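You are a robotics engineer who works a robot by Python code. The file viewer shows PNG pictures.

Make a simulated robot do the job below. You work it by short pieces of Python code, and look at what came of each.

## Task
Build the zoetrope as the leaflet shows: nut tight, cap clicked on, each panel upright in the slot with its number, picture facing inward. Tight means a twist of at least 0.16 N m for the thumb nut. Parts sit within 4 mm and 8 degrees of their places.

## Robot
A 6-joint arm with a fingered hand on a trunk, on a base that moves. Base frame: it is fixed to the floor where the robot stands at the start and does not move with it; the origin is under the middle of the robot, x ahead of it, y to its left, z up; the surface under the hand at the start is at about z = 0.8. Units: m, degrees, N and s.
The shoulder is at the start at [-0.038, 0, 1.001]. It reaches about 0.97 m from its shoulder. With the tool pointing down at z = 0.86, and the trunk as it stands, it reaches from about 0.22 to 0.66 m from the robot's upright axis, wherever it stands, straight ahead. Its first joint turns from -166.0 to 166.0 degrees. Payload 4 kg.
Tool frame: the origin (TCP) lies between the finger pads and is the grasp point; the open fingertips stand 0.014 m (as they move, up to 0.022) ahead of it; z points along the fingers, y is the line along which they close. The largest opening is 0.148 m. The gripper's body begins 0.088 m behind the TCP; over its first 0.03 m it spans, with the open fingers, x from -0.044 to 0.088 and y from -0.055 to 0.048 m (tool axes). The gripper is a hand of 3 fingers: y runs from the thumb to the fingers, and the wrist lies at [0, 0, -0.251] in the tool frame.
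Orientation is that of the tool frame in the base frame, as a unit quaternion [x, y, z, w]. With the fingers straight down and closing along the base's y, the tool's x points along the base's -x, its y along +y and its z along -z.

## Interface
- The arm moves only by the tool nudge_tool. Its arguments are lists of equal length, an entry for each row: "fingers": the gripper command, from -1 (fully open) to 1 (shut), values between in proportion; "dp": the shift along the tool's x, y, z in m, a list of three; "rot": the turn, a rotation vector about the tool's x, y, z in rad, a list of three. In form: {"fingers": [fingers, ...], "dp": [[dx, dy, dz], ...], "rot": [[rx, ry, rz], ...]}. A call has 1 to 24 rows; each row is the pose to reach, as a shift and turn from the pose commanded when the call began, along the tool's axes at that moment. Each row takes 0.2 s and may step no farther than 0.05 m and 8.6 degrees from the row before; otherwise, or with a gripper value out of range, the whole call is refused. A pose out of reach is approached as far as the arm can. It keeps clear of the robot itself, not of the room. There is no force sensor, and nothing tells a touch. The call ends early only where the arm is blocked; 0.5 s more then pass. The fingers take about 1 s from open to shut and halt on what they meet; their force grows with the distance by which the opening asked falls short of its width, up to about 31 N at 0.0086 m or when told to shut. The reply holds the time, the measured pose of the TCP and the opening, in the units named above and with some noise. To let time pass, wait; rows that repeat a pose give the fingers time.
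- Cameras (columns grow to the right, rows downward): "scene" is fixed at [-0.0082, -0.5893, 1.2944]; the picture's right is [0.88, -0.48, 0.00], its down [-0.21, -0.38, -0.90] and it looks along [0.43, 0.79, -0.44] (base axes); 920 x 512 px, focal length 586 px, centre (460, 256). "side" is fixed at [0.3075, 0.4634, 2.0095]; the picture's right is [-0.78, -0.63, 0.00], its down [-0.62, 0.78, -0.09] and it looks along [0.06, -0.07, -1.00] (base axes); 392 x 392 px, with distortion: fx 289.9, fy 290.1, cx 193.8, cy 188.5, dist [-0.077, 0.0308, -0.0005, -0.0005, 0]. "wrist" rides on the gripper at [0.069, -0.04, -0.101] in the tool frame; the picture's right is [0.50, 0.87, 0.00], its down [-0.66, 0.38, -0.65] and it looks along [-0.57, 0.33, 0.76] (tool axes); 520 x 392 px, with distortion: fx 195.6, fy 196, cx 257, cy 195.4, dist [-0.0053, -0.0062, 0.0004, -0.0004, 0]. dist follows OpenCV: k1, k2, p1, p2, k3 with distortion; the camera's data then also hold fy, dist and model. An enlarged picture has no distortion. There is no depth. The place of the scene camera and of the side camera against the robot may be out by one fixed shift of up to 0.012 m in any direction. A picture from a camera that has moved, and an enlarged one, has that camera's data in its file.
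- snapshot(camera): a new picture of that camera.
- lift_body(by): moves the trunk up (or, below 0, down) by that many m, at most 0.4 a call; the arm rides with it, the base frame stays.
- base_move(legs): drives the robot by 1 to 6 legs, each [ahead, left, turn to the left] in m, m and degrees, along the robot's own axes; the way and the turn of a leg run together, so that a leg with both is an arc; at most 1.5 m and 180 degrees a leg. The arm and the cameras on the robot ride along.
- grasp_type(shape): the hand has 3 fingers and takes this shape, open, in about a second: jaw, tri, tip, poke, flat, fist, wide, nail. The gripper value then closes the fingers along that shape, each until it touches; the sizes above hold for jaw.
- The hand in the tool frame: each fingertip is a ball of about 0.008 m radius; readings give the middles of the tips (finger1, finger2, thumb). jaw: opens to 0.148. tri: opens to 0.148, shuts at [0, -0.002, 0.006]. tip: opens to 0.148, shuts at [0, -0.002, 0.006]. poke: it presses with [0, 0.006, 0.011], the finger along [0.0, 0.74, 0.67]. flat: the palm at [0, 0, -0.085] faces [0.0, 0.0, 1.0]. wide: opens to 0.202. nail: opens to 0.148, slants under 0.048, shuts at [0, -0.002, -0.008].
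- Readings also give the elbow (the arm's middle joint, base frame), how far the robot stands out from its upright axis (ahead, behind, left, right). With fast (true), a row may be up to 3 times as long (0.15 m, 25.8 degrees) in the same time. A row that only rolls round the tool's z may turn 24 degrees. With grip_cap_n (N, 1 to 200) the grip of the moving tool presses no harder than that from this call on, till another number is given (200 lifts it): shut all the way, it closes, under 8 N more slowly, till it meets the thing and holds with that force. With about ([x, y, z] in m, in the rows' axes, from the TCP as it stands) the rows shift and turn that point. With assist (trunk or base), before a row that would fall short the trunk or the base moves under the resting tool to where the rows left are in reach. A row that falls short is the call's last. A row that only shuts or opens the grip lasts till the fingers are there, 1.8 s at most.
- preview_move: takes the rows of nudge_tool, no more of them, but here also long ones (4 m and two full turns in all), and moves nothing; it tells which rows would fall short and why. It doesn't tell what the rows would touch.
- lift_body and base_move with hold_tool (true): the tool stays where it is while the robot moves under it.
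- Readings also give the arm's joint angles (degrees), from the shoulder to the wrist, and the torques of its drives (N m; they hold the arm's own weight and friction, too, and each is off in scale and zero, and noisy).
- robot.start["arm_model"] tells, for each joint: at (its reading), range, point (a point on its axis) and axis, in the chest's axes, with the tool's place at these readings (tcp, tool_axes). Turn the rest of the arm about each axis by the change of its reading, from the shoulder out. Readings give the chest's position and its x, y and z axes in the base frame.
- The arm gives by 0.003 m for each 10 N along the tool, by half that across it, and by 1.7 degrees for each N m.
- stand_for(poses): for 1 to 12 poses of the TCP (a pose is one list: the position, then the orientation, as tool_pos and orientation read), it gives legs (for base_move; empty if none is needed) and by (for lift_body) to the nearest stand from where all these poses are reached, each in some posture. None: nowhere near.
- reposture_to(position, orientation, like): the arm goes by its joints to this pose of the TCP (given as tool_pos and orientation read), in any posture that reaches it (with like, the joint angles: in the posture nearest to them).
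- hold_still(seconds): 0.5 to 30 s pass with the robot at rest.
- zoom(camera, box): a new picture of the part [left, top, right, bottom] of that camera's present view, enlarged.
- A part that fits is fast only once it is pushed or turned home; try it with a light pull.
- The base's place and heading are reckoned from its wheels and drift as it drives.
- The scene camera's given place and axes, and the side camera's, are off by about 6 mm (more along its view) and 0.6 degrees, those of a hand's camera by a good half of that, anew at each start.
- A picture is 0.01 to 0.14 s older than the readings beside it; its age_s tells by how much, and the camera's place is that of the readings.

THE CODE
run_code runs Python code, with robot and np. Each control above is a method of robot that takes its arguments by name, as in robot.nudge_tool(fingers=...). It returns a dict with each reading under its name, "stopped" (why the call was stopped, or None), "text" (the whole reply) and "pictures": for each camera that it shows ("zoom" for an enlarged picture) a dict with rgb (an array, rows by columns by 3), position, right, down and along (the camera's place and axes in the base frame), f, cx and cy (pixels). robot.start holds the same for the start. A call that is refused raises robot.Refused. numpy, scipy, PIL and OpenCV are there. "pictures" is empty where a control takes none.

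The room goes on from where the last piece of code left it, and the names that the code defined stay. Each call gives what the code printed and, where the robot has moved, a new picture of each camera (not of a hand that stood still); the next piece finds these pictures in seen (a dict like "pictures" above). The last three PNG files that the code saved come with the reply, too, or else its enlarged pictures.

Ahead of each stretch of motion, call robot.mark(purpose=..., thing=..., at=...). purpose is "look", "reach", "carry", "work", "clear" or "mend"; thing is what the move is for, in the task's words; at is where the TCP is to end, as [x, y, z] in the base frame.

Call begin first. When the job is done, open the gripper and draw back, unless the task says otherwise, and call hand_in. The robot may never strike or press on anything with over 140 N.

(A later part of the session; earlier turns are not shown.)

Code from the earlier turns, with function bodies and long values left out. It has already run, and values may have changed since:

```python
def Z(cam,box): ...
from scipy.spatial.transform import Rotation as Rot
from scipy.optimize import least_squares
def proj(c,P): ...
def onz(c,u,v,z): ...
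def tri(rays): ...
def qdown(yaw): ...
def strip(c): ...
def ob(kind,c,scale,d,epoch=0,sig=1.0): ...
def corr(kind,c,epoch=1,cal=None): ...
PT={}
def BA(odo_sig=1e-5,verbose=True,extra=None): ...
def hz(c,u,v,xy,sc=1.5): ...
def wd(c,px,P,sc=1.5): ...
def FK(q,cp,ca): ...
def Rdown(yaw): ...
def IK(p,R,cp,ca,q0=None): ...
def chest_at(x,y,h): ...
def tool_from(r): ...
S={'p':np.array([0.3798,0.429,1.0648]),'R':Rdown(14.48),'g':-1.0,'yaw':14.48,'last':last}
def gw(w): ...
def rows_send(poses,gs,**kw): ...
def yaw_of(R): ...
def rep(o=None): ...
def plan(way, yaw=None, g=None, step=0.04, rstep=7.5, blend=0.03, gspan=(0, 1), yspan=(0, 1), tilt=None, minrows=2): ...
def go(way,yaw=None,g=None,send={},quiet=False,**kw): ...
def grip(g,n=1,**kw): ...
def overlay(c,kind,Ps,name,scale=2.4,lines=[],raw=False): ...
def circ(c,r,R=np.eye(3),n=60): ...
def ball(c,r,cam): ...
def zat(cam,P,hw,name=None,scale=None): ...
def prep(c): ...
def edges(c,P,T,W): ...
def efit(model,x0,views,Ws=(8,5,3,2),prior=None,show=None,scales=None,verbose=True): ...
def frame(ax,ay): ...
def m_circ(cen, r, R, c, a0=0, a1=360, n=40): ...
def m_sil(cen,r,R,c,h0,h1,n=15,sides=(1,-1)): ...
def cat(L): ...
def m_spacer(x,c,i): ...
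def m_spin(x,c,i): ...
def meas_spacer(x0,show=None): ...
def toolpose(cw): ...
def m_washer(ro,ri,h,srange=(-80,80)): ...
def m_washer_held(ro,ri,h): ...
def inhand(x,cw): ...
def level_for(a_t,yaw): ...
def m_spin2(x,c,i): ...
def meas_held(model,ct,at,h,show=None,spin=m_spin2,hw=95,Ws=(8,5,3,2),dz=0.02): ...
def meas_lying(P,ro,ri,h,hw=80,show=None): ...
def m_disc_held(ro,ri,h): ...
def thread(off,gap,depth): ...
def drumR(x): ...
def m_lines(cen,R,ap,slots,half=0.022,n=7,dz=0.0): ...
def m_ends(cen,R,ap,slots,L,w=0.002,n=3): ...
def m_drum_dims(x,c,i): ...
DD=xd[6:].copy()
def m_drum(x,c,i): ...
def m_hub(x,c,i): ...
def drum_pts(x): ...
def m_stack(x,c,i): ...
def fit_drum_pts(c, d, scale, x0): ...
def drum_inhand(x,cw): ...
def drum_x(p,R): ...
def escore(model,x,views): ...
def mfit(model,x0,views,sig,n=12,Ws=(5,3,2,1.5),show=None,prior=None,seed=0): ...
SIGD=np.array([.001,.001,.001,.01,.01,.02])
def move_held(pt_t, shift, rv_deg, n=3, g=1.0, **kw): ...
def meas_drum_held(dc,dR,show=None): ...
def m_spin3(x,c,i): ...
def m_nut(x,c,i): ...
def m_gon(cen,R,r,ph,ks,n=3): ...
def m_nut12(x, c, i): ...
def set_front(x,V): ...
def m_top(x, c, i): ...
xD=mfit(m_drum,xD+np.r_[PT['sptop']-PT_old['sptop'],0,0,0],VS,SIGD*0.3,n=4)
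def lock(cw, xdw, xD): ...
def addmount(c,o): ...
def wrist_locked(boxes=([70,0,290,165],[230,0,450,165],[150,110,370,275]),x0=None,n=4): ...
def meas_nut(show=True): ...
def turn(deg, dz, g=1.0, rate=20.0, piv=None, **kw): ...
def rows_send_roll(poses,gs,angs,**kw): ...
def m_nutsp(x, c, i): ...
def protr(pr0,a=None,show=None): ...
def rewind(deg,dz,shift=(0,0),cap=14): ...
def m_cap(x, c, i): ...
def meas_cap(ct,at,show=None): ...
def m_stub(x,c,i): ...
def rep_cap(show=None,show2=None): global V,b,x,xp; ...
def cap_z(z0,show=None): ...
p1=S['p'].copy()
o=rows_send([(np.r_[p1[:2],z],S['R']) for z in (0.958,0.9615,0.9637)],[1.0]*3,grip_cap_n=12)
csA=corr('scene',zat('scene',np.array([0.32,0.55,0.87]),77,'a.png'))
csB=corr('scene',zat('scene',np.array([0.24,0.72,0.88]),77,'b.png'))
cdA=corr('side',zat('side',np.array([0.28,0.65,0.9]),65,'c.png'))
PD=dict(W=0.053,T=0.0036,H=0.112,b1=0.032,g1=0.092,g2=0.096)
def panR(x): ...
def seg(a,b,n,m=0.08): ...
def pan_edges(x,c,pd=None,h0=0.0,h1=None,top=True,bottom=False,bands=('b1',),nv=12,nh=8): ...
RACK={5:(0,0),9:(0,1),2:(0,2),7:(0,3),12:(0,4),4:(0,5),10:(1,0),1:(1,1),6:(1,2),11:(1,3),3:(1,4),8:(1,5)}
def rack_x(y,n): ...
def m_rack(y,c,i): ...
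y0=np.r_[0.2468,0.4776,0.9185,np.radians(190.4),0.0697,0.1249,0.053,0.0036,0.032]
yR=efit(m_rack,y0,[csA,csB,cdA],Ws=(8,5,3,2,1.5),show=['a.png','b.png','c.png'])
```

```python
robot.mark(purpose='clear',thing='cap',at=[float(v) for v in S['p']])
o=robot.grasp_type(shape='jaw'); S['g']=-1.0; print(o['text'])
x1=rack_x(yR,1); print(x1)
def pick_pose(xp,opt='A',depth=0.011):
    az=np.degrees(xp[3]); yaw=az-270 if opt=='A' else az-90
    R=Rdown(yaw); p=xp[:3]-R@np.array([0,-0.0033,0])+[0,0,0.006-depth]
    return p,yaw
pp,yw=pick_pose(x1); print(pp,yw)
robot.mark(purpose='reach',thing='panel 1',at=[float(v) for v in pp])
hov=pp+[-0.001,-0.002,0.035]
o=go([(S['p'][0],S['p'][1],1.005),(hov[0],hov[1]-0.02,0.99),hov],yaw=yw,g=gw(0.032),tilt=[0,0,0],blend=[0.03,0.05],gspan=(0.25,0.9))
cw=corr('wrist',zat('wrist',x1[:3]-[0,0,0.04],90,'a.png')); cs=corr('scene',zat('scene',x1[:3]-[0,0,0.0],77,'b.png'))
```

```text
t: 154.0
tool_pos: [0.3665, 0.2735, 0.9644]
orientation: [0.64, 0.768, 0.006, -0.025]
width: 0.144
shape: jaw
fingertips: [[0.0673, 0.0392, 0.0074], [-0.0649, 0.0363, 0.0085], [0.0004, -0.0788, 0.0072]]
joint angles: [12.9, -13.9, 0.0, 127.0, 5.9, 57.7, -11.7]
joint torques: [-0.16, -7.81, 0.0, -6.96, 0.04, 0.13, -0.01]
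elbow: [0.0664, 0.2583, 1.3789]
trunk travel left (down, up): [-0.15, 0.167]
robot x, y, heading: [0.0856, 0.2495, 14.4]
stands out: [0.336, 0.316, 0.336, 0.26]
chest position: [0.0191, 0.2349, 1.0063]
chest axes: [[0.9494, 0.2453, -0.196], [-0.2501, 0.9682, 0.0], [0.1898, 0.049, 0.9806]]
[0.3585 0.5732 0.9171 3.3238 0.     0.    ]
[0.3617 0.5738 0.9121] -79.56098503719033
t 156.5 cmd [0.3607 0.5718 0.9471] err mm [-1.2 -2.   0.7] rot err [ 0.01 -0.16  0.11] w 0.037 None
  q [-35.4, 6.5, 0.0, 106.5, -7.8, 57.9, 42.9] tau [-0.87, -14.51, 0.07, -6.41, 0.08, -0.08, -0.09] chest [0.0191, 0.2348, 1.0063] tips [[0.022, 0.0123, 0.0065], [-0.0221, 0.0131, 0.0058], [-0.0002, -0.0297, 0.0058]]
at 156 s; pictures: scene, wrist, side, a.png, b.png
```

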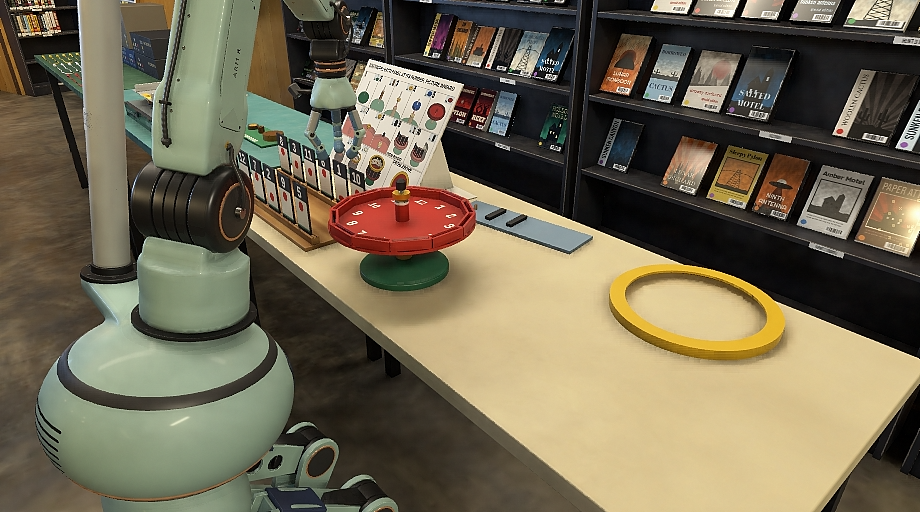

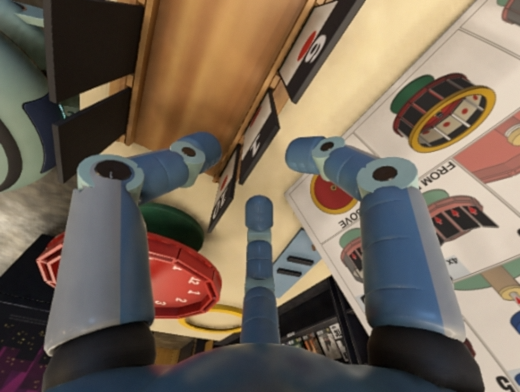

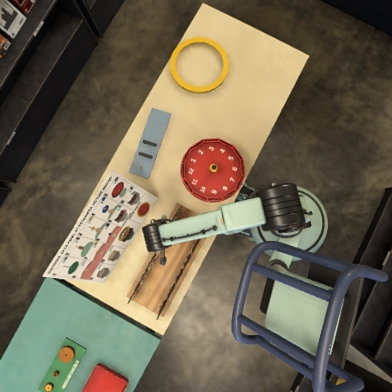

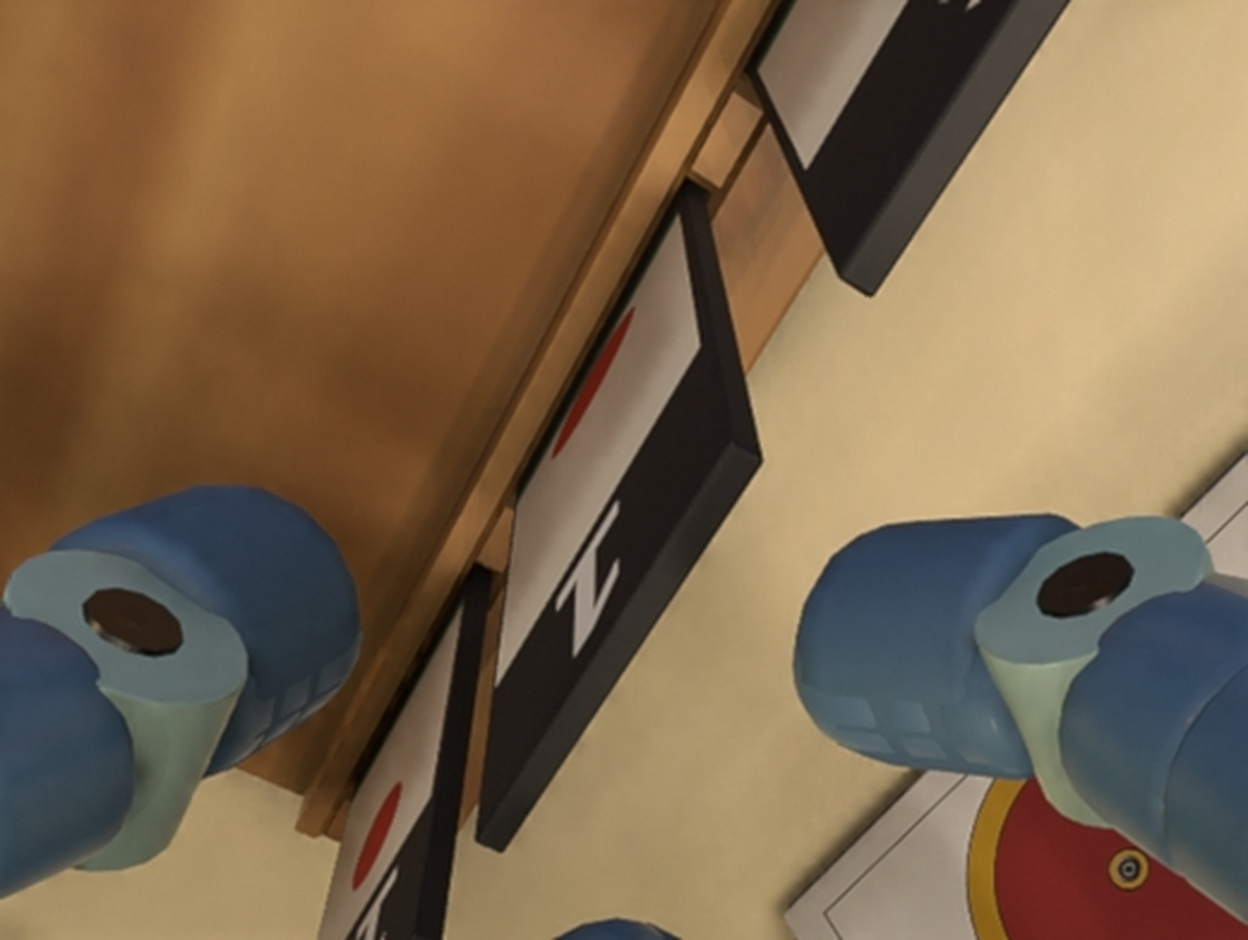

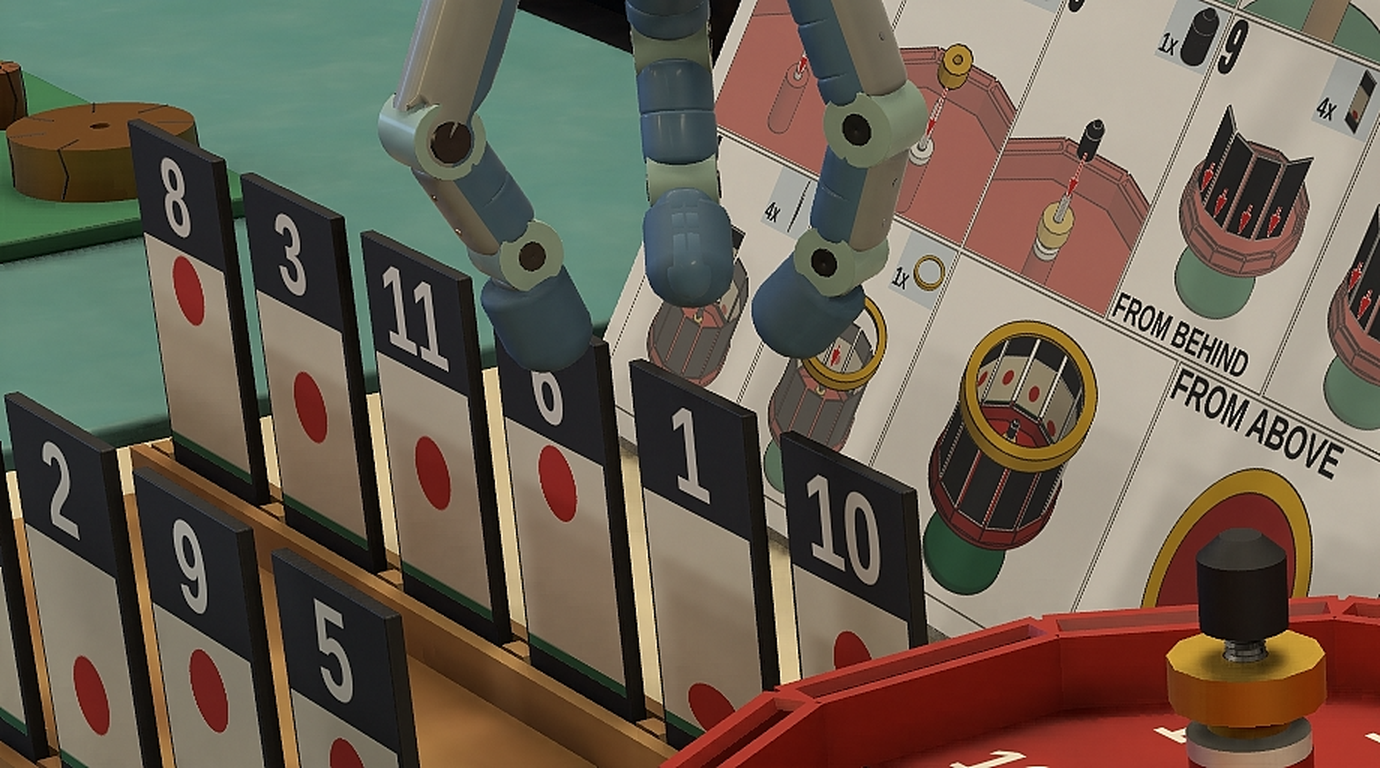

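```python
cw2=corr('wrist',Z('wrist',[230,0,410,136])); cw3=corr('wrist',Z('wrist',[0,0,200,151]))
VIS=[list(RACK),list(RACK),list(RACK),[1,6,10],[6,11,1],[5,9,2]]
def m_rack(y,c,i):
    pd=dict(PD,W=y[6],T=y[7],b1=y[8])
    L=[pan_edges(rack_x(y,n),c,pd,h1=0.03 if n in(10,) else 0.07,nv=0 if i==2 else 8 if i<3 else 14,nh=8 if i<3 else 14) for n in VIS[i]]
    return cat(L)
# first: the wrist views alone, with the size fixed
def m_w(y,c,i): return m_rack(np.r_[y,yR[4:]],c,i+3)
yw_=efit(m_w,yR[:4]+[0,-0.003,0.001,0],[cw,cw2,cw3],Ws=(14,10,6,3,2),show=['a.png','b.png','c.png']); print(yw_,np.degrees(yw_[3]))
y2=efit(lambda y,c,i:m_rack(y,c,i+3),np.r_[yw_,yR[4:]],[cw,cw2,cw3],Ws=(4,3,2)); print(y2)
```

```text
fit: n [138, 87, 110] med 0.36 inl 0.74
[0.2483 0.4765 0.9187 3.3252] 190.51842777274376
Traceback (most recent call last):
  File "code89", line 10, in <module>
    y2=efit(lambda y,c,i:m_rack(y,c,i+3),np.r_[yw_,yR[4:]],[cw,cw2,cw3],Ws=(4,3,2)); print(y2)
  File "code22", line 27, in efit
    s=least_squares(res,x,loss='cauchy',f_scale=max(0.5,W/5),x_scale=1e-3,diff_step=None); x=s.x
  File "code22", line 24, in res
    r=[((np.atleast_2d(proj(c,model(y,c,i)[0]))-e)*n).sum(1)[ok] for i,(c,(e,n,ok)) in enumerate(zip(views,E))]
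         ~~~~~~~~~~~~~~~~~~~~~~~~~~~~~~~~~~~~~~^~
ValueError: operands could not be broadcast together with shapes (222,2) (250,2)
at 156 s; pictures: a.png, b.png, c.png
```

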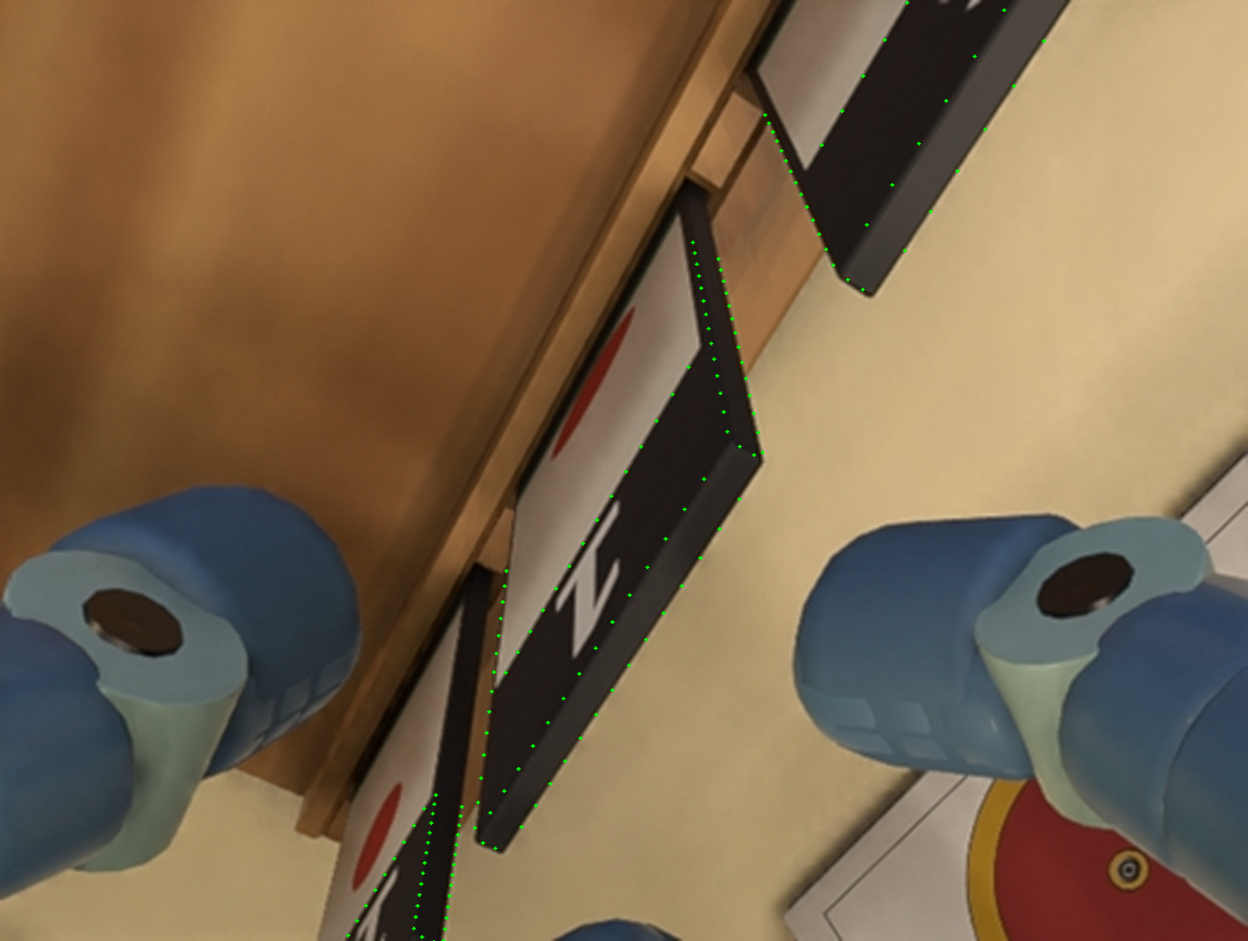

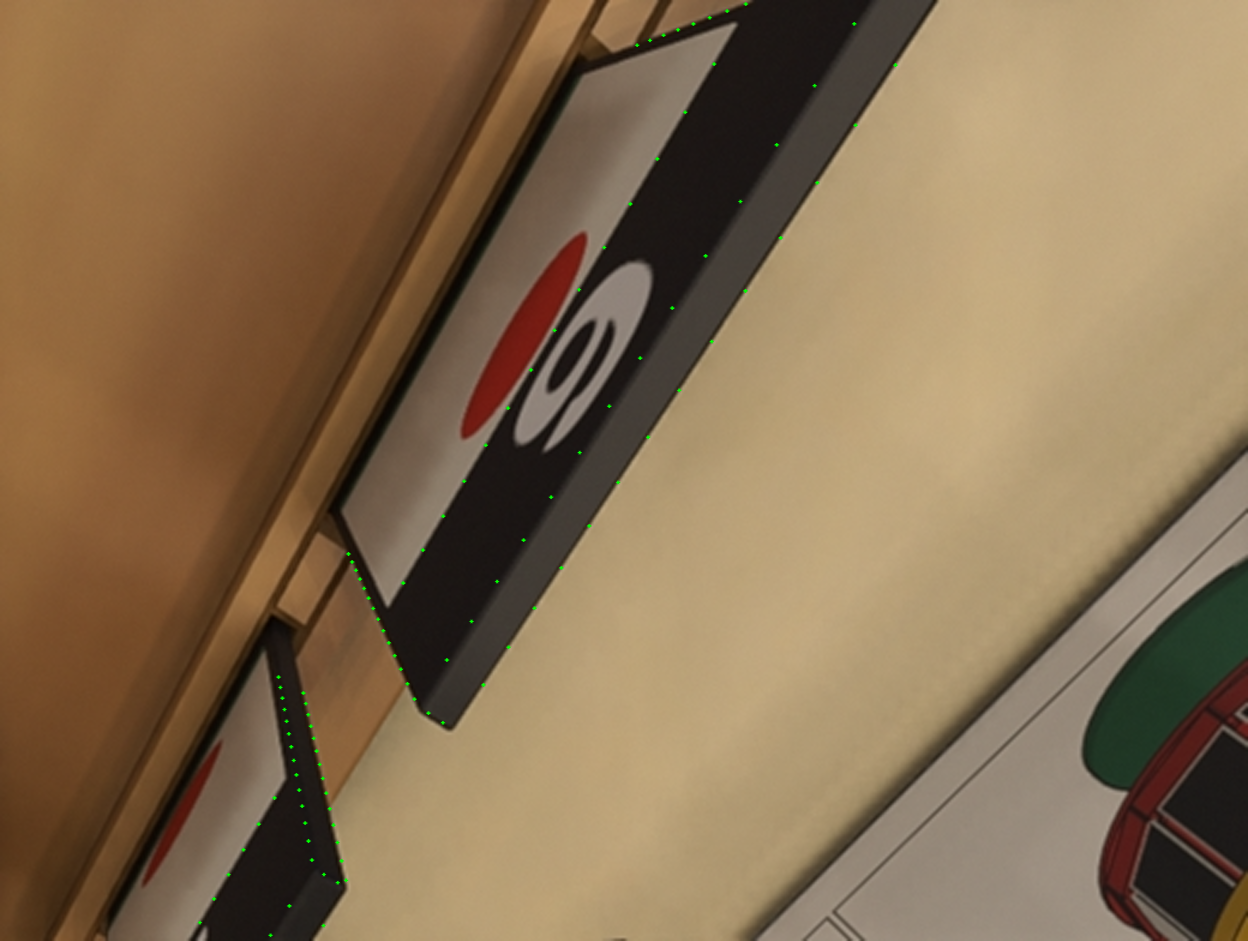

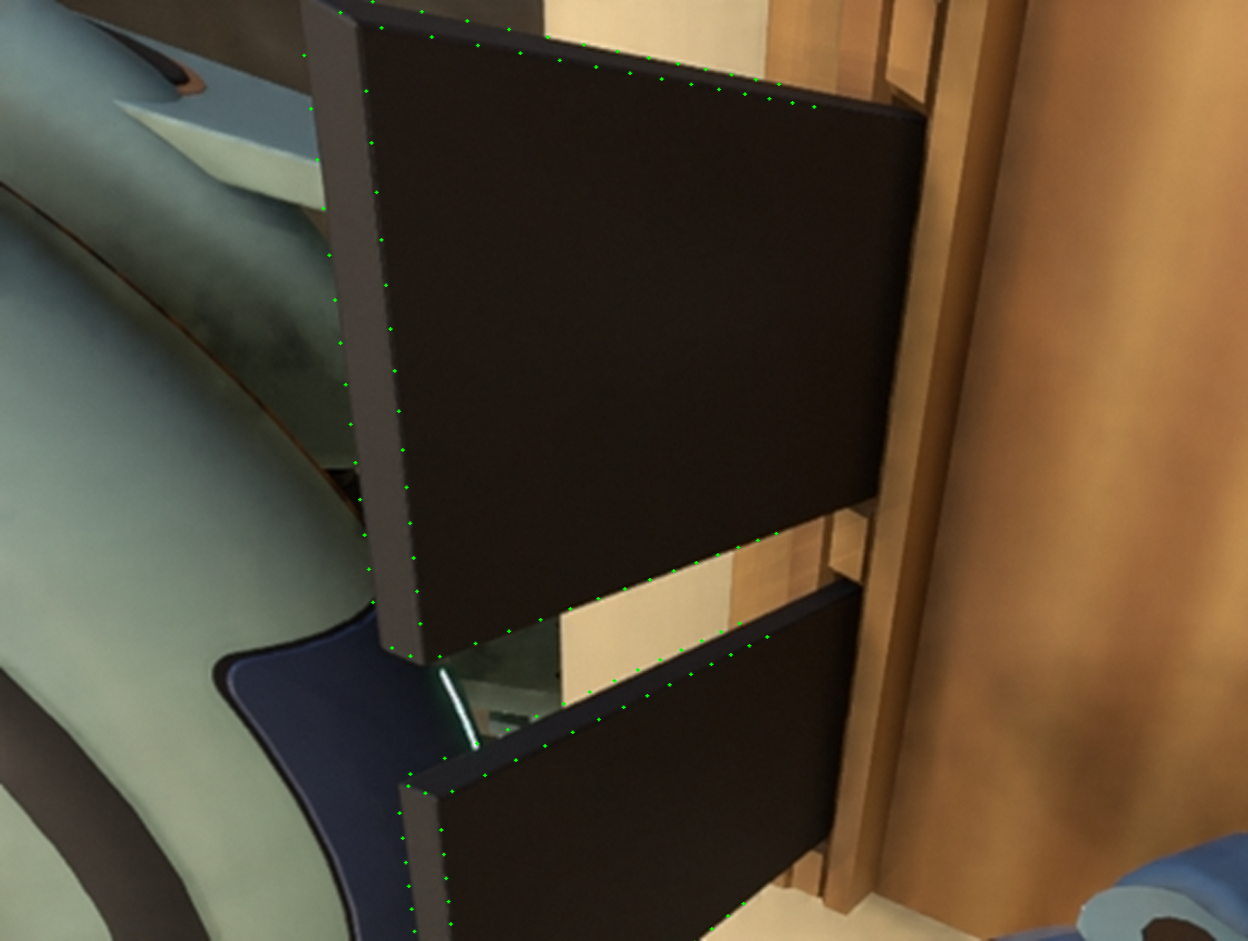

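```python
PD=dict(W=0.053,T=0.0033,H=0.112,b1=0.031,g1=0.092,g2=0.096,e=0.0007)
def pan_edges(x,c,ref,pd=None,h0=0.0,h1=None,top=True,bottom=False,bands=('b1',),nv=12,nh=8,white=True):
    pd=pd or PD; W,T,H=pd['W']/2,pd['T']/2,pd['H']; R=panR(x); cl=panR(ref).T@(c['position']-ref[:3]); h1=H if h1 is None else h1
    sn=1 if cl[0]>0 else -1; st=1 if cl[1]>0 else -1; L=[]; side=abs(cl[1])>0.0265
    if top:
        L+=[seg([-sn*T,-W,0],[-sn*T,W,0],nh),seg([sn*T,-W,0],[sn*T,W,0],nh),seg([-T,W,0],[T,W,0],2,0.3),seg([-T,-W,0],[T,-W,0],2,0.3)]
    if nv:
        s2=-sn if side else sn
        L+=[seg([s2*T,st*W,-h0],[s2*T,st*W,-h1],nv,0.03),seg([sn*T,-st*W,-h0],[sn*T,-st*W,-h1],nv,0.03)]
        if sn>0 and white and abs(cl[0])>0.02: L+=[seg([T,st*(W-pd['e']),-max(h0,pd['b1'])],[T,st*(W-pd['e']),-min(max(h1,0.04),pd['g1'])],nv,0.05)]
    if sn>0 and abs(cl[0])>0.02:
        for k in bands: L.append(seg([T,-W,-pd[k]],[T,W,-pd[k]],nh))
    if bottom: L.append(seg([sn*T,-W,-H],[sn*T,W,-H],nh))
    P,Tn=cat(L); return x[:3]+P@R.T,Tn@R.T
yref=np.r_[yw_,0.0697,0.1249]
def m_rack(y,c,i):
    pd=dict(PD,W=y[6],T=y[7],b1=y[8],e=y[9]); y=y.copy()
    if i>=3: y[:3]+=y[10:13]; y[3]+=y[13]
    if i==2: y[:2]+=y[14:16]
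    L=[pan_edges(rack_x(y,n),c,rack_x(yref,n),pd,h1=0.04 if n in(10,) else 0.08,nv=0 if i==2 else 8 if i<3 else 14,nh=8 if i<3 else 14) for n in VIS[i]]
    return cat(L)
y0=np.r_[yR[:6],0.053,0.0035,0.031,0.0007,yw_[:4]-yR[:4],0,-0.003]
pri=np.r_[[1]*10,0.0002,0.0002,0.0002,0.0004,0.0005,0.0005]
VV=[csA,csB,cdA,cw,cw2,cw3]
y1=efit(m_rack,y0,VV,Ws=(6,4,3,2,1.5)); print(y1)
y0=y1.copy(); y0[10:]=0
# prior toward zero offsets, done by hand
def fitp(y,Ws):
    for W in Ws:
        E=[edges(c,*m_rack(y,c,i),W) for i,c in enumerate(VV)]
        def res(z):
            r=[((np.atleast_2d(proj(c,m_rack(z,c,i)[0]))-e)*n).sum(1)[ok] for i,(c,(e,n,ok)) in enumerate(zip(VV,E))]
            r=np.concatenate(r); r=np.sign(r)*np.sqrt(0.25*np.log1p((r/0.5)**2))
            return np.r_[r,z[10:]/np.r_[0.001,0.001,0.001,0.003,0.002,0.002]*2]
        y=least_squares(res,y,x_scale=1e-3).x
    return y
y2=fitp(y1,(2,2,1.5)); np.set_printoptions(precision=5,suppress=True); print(y2,np.degrees(y2[3]))
_=efit(m_rack,y2,VV,Ws=(1.5,),prior=np.full(16,1e-7),show=['a.png',None,None,'b.png',None,'c.png'])
```

```text
fit: n [449, 537, 275, 150, 102, 71] med 0.21 inl 0.96
[ 0.2455  0.4727  0.9202  3.3236  0.0697  0.1247  0.053   0.004   0.0307  0.0016  0.0033  0.0049 -0.0005  0.0017  0.003   0.0065]
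[ 0.24667  0.47757  0.91845  3.32368  0.06999  0.12524  0.05319  0.00404  0.03088  0.00158  0.00186 -0.00062  0.00039  0.00095  0.00161  0.00098] 190.4327022281935
fit: n [451, 536, 271, 145, 102, 72] med 0.21 inl 0.96
at 156 s; pictures: a.png, b.png, c.png
```

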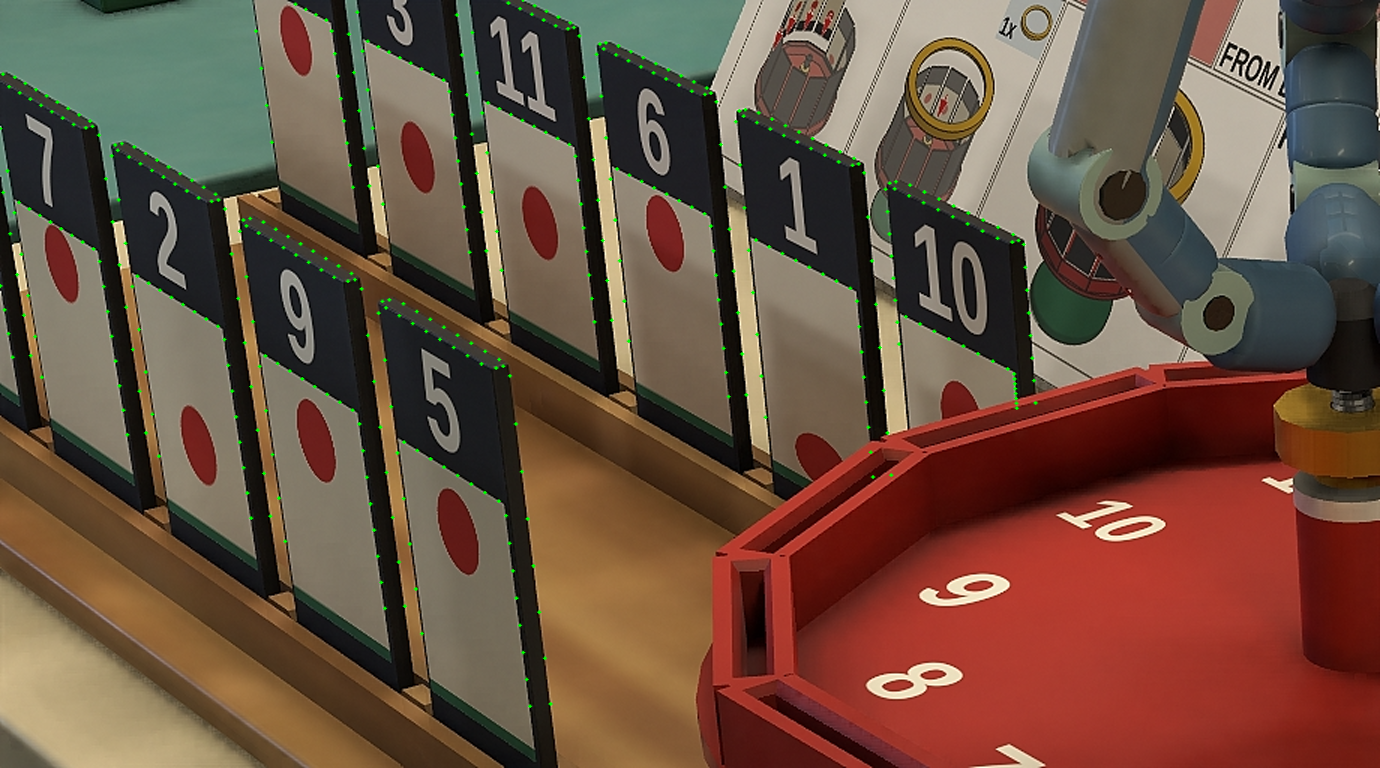

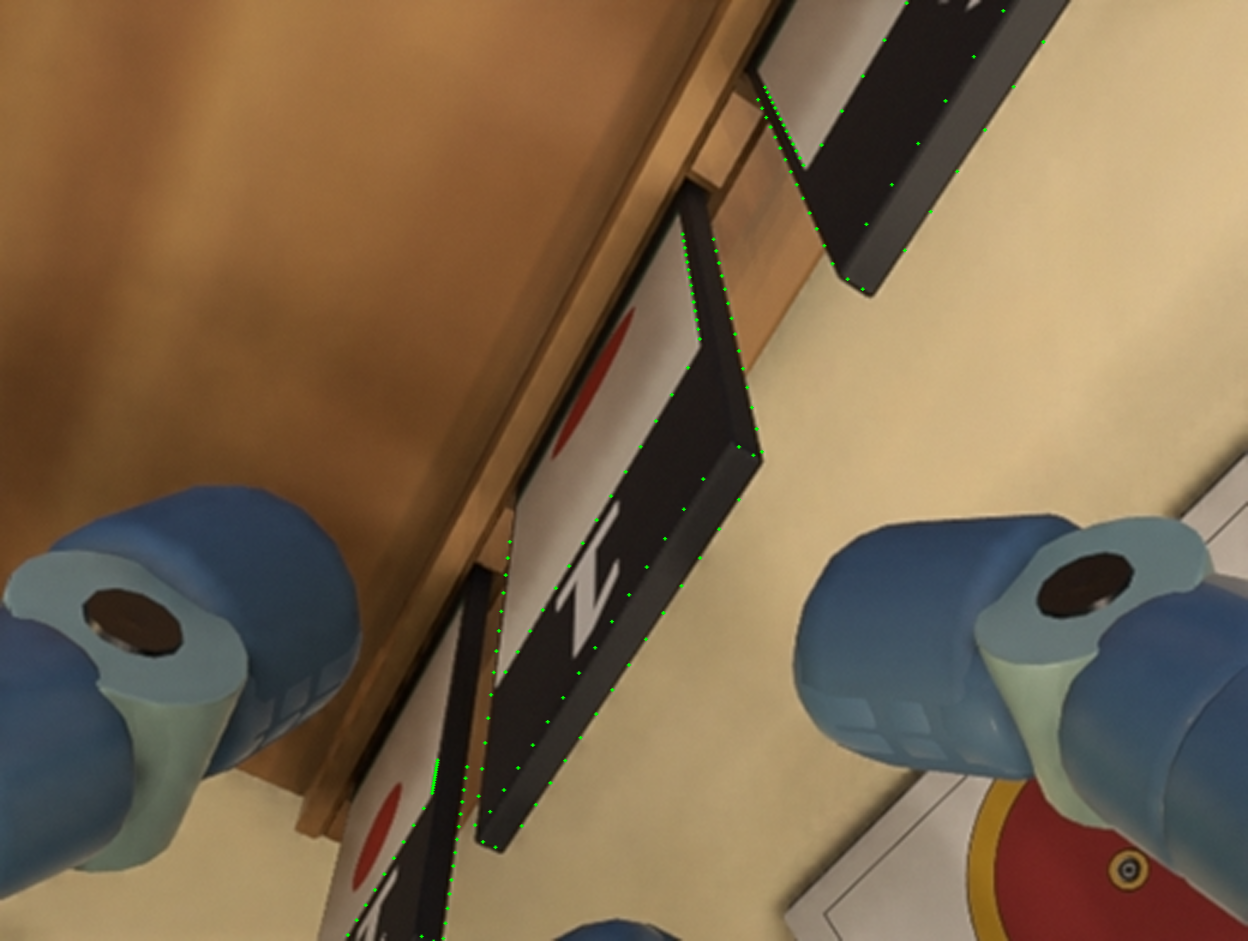

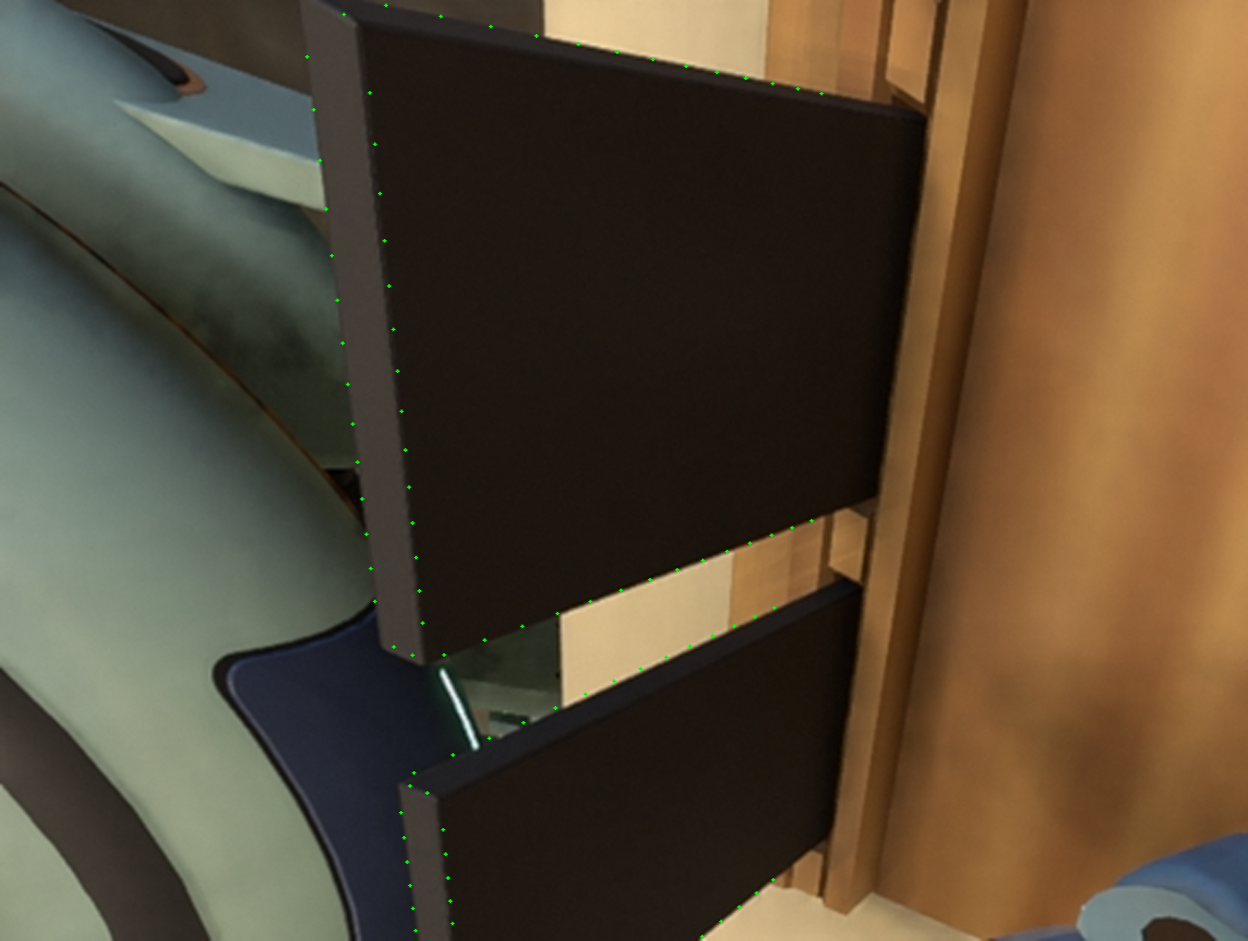

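```python
PD=dict(W=0.053,T=0.0032,H=0.112,b1=0.031,g1=0.092,g2=0.096,e=0.001,d=0.0006)
def pan_edges(x,c,ref,pd=None,h0=0.0,h1=None,top=True,bottom=False,bands=('b1',),nv=12,nh=8,white=True):
    pd=pd or PD; W,T,H=pd['W']/2,pd['T']/2,pd['H']; R=panR(x); cl=panR(ref).T@(c['position']-ref[:3]); h1=H if h1 is None else h1
    sn=1 if cl[0]>0 else -1; st=1 if cl[1]>0 else -1; L=[]; side=abs(cl[1])>0.0265; F=T+pd['d']
    if top:
        L+=[seg([-sn*T,-W,0],[-sn*T,W,0],nh),seg([sn*T,-W,0],[sn*T,W,0],nh),seg([-T,W,0],[T,W,0],2,0.3),seg([-T,-W,0],[T,-W,0],2,0.3)]
    if nv:
        s2=-sn if side else sn
        L+=[seg([s2*T,st*W,-h0],[s2*T,st*W,-h1],nv,0.03),seg([sn*T,-st*W,-h0],[sn*T,-st*W,-h1],nv,0.03)]
        if sn>0 and white and abs(cl[0])>0.02: L+=[seg([F,st*(W-pd['e']),-max(h0,pd['b1'])],[F,st*(W-pd['e']),-min(max(h1,0.04),pd['g1'])],nv,0.05)]
    if sn>0 and abs(cl[0])>0.02:
        for k in bands: L.append(seg([F,-W,-pd[k]],[F,W,-pd[k]],nh))
    if bottom: L.append(seg([sn*T,-W,-H],[sn*T,W,-H],nh))
    P,Tn=cat(L); return x[:3]+P@R.T,Tn@R.T
def m_rack(y,c,i):
    pd=dict(PD,W=y[6],T=y[7],b1=y[8],e=y[9],d=y[16],g1=y[17]); y=y.copy()
    if i>=3: y[:3]+=y[10:13]; y[3]+=y[13]
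    if i==2: y[:2]+=y[14:16]
    L=[pan_edges(rack_x(y,n),c,rack_x(yref,n),pd,h1=0.04 if n in(10,) else 0.08,nv=0 if i==2 else 8 if i<3 else 14,nh=8 if i<3 else 14,bands=('b1','g1') if n not in (1,10,4) else ('b1',)) for n in VIS[i]]
    return cat(L)
def fitp(y,Ws):
    for W in Ws:
        E=[edges(c,*m_rack(y,c,i),W) for i,c in enumerate(VV)]
        def res(z):
            r=[((np.atleast_2d(proj(c,m_rack(z,c,i)[0]))-e)*n).sum(1)[ok] for i,(c,(e,n,ok)) in enumerate(zip(VV,E))]
            r=np.concatenate(r); r=np.sign(r)*np.sqrt(0.25*np.log1p((r/0.5)**2))
            return np.r_[r,z[10:16]/np.r_[0.001,0.001,0.001,0.003,0.002,0.002]*2]
        y=least_squares(res,y,x_scale=1e-3).x
    return y
y3=np.r_[y2,0.0007,0.090]; y3[7]=0.0033; y3[0]+=0.00035
y3=fitp(y3,(5,3,2,2,1.5)); print(y3,np.degrees(y3[3]))
_=efit(m_rack,y3,VV,Ws=(1.5,),prior=np.full(18,1e-7),show=['a.png',None,None,'b.png',None,None])
yw3=y3.copy(); yw3[:3]+=y3[10:13]; yw3[3]+=y3[13]; pt,Rt=toolpose(cw); xw=rack_x(yw3,1)
print('panel 1 world',rack_x(y3,1),'in wrist frame',xw,'tool',pt,'rel',Rt.T@(xw[:3]-pt),'n in tool',Rt.T@panR(xw)[:,0])
```

```text
[ 0.24672  0.4776   0.91842  3.32372  0.06998  0.12524  0.05341  0.00382  0.03082  0.00166  0.00188 -0.00063  0.00066  0.00074  0.00173  0.001
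  0.00021  0.09117] 190.43495707514322
fit: n [517, 593, 295, 171, 126, 79] med 0.22 inl 0.97
panel 1 world [0.35721 0.5691  0.91842 3.32372 0.      0.     ] in wrist frame [0.35902 0.56856 0.91908 3.32446 0.      0.     ] tool [0.36138 0.56843 0.94677] rel [ 0.00057 -0.00241  0.02768] n in tool [ 0.00418 -0.99998 -0.0042 ]
at 156 s; pictures: a.png, b.png
```

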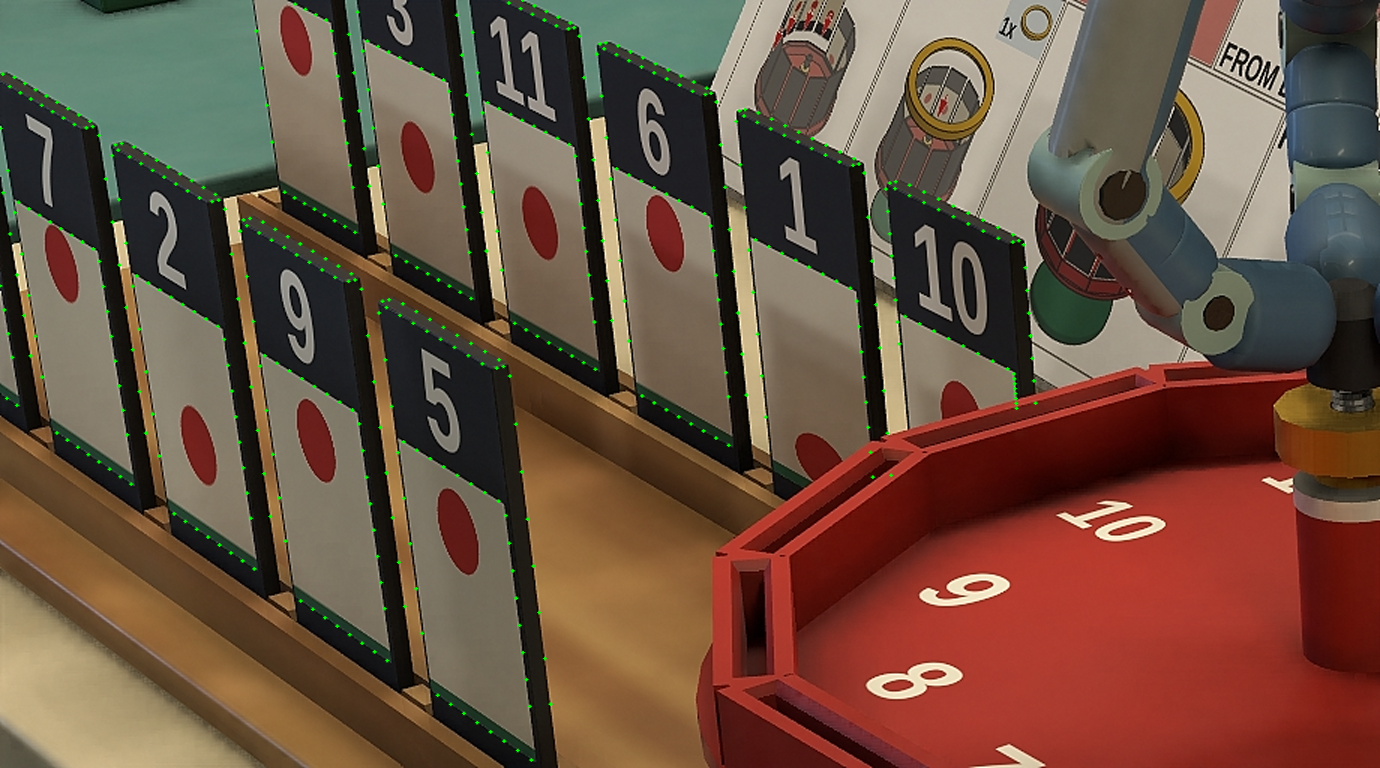

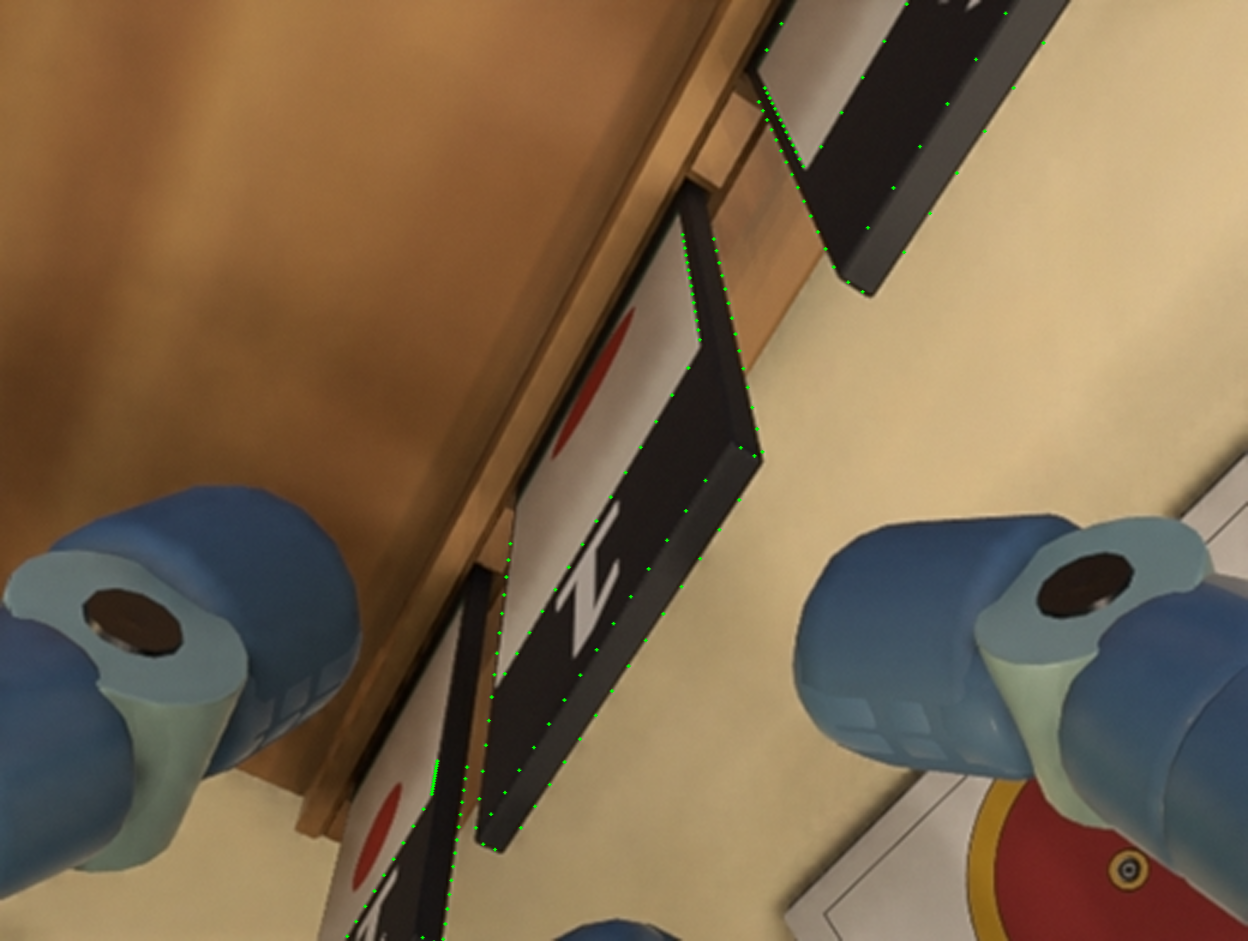

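```python
PD.update(W=0.0533,T=0.0038,b1=0.0308,e=0.0016,d=0.0002,g1=0.0912); yRk=y3.copy()
p=S['p']+S['R']@np.array([-0.0003,0.0015,0.0337])
robot.mark(purpose='reach',thing='panel 1',at=[float(v) for v in p])
poses,gs,_=plan([p],step=0.016,g=gw(0.022))
o=rows_send(poses+[poses[-1]],gs+[1.0],grip_cap_n=15); rep(o)
def wz(hw=60,dz=0.03,name=None):
    return corr('wrist',zat('wrist',S['p']+S['R']@np.array([0,-0.003,dz]),hw,name))
cw=wz(75,0.02,'a.png'); cs=corr('scene',zat('scene',S['p']-[0,0,0.02],77,'b.png'))
```

```text
t 158.8 cmd [0.36227 0.57175 0.91337] err mm [-3.  -2.   0.2] rot err [ 0.09 -0.07  0.11] w 0.004 None
  q [-34.8, 9.0, 0.0, 109.0, -8.1, 52.8, 43.0] tau [-1.22, -14.49, -0.08, -6.36, 0.01, -0.03, -0.03] chest [0.0192, 0.2349, 1.0063] tips [[0.0051, 0.0041, 0.0061], [-0.0059, 0.0038, 0.0049], [0.0003, -0.0114, 0.0062]]
at 159 s; pictures: scene, wrist, side, a.png, b.png
```

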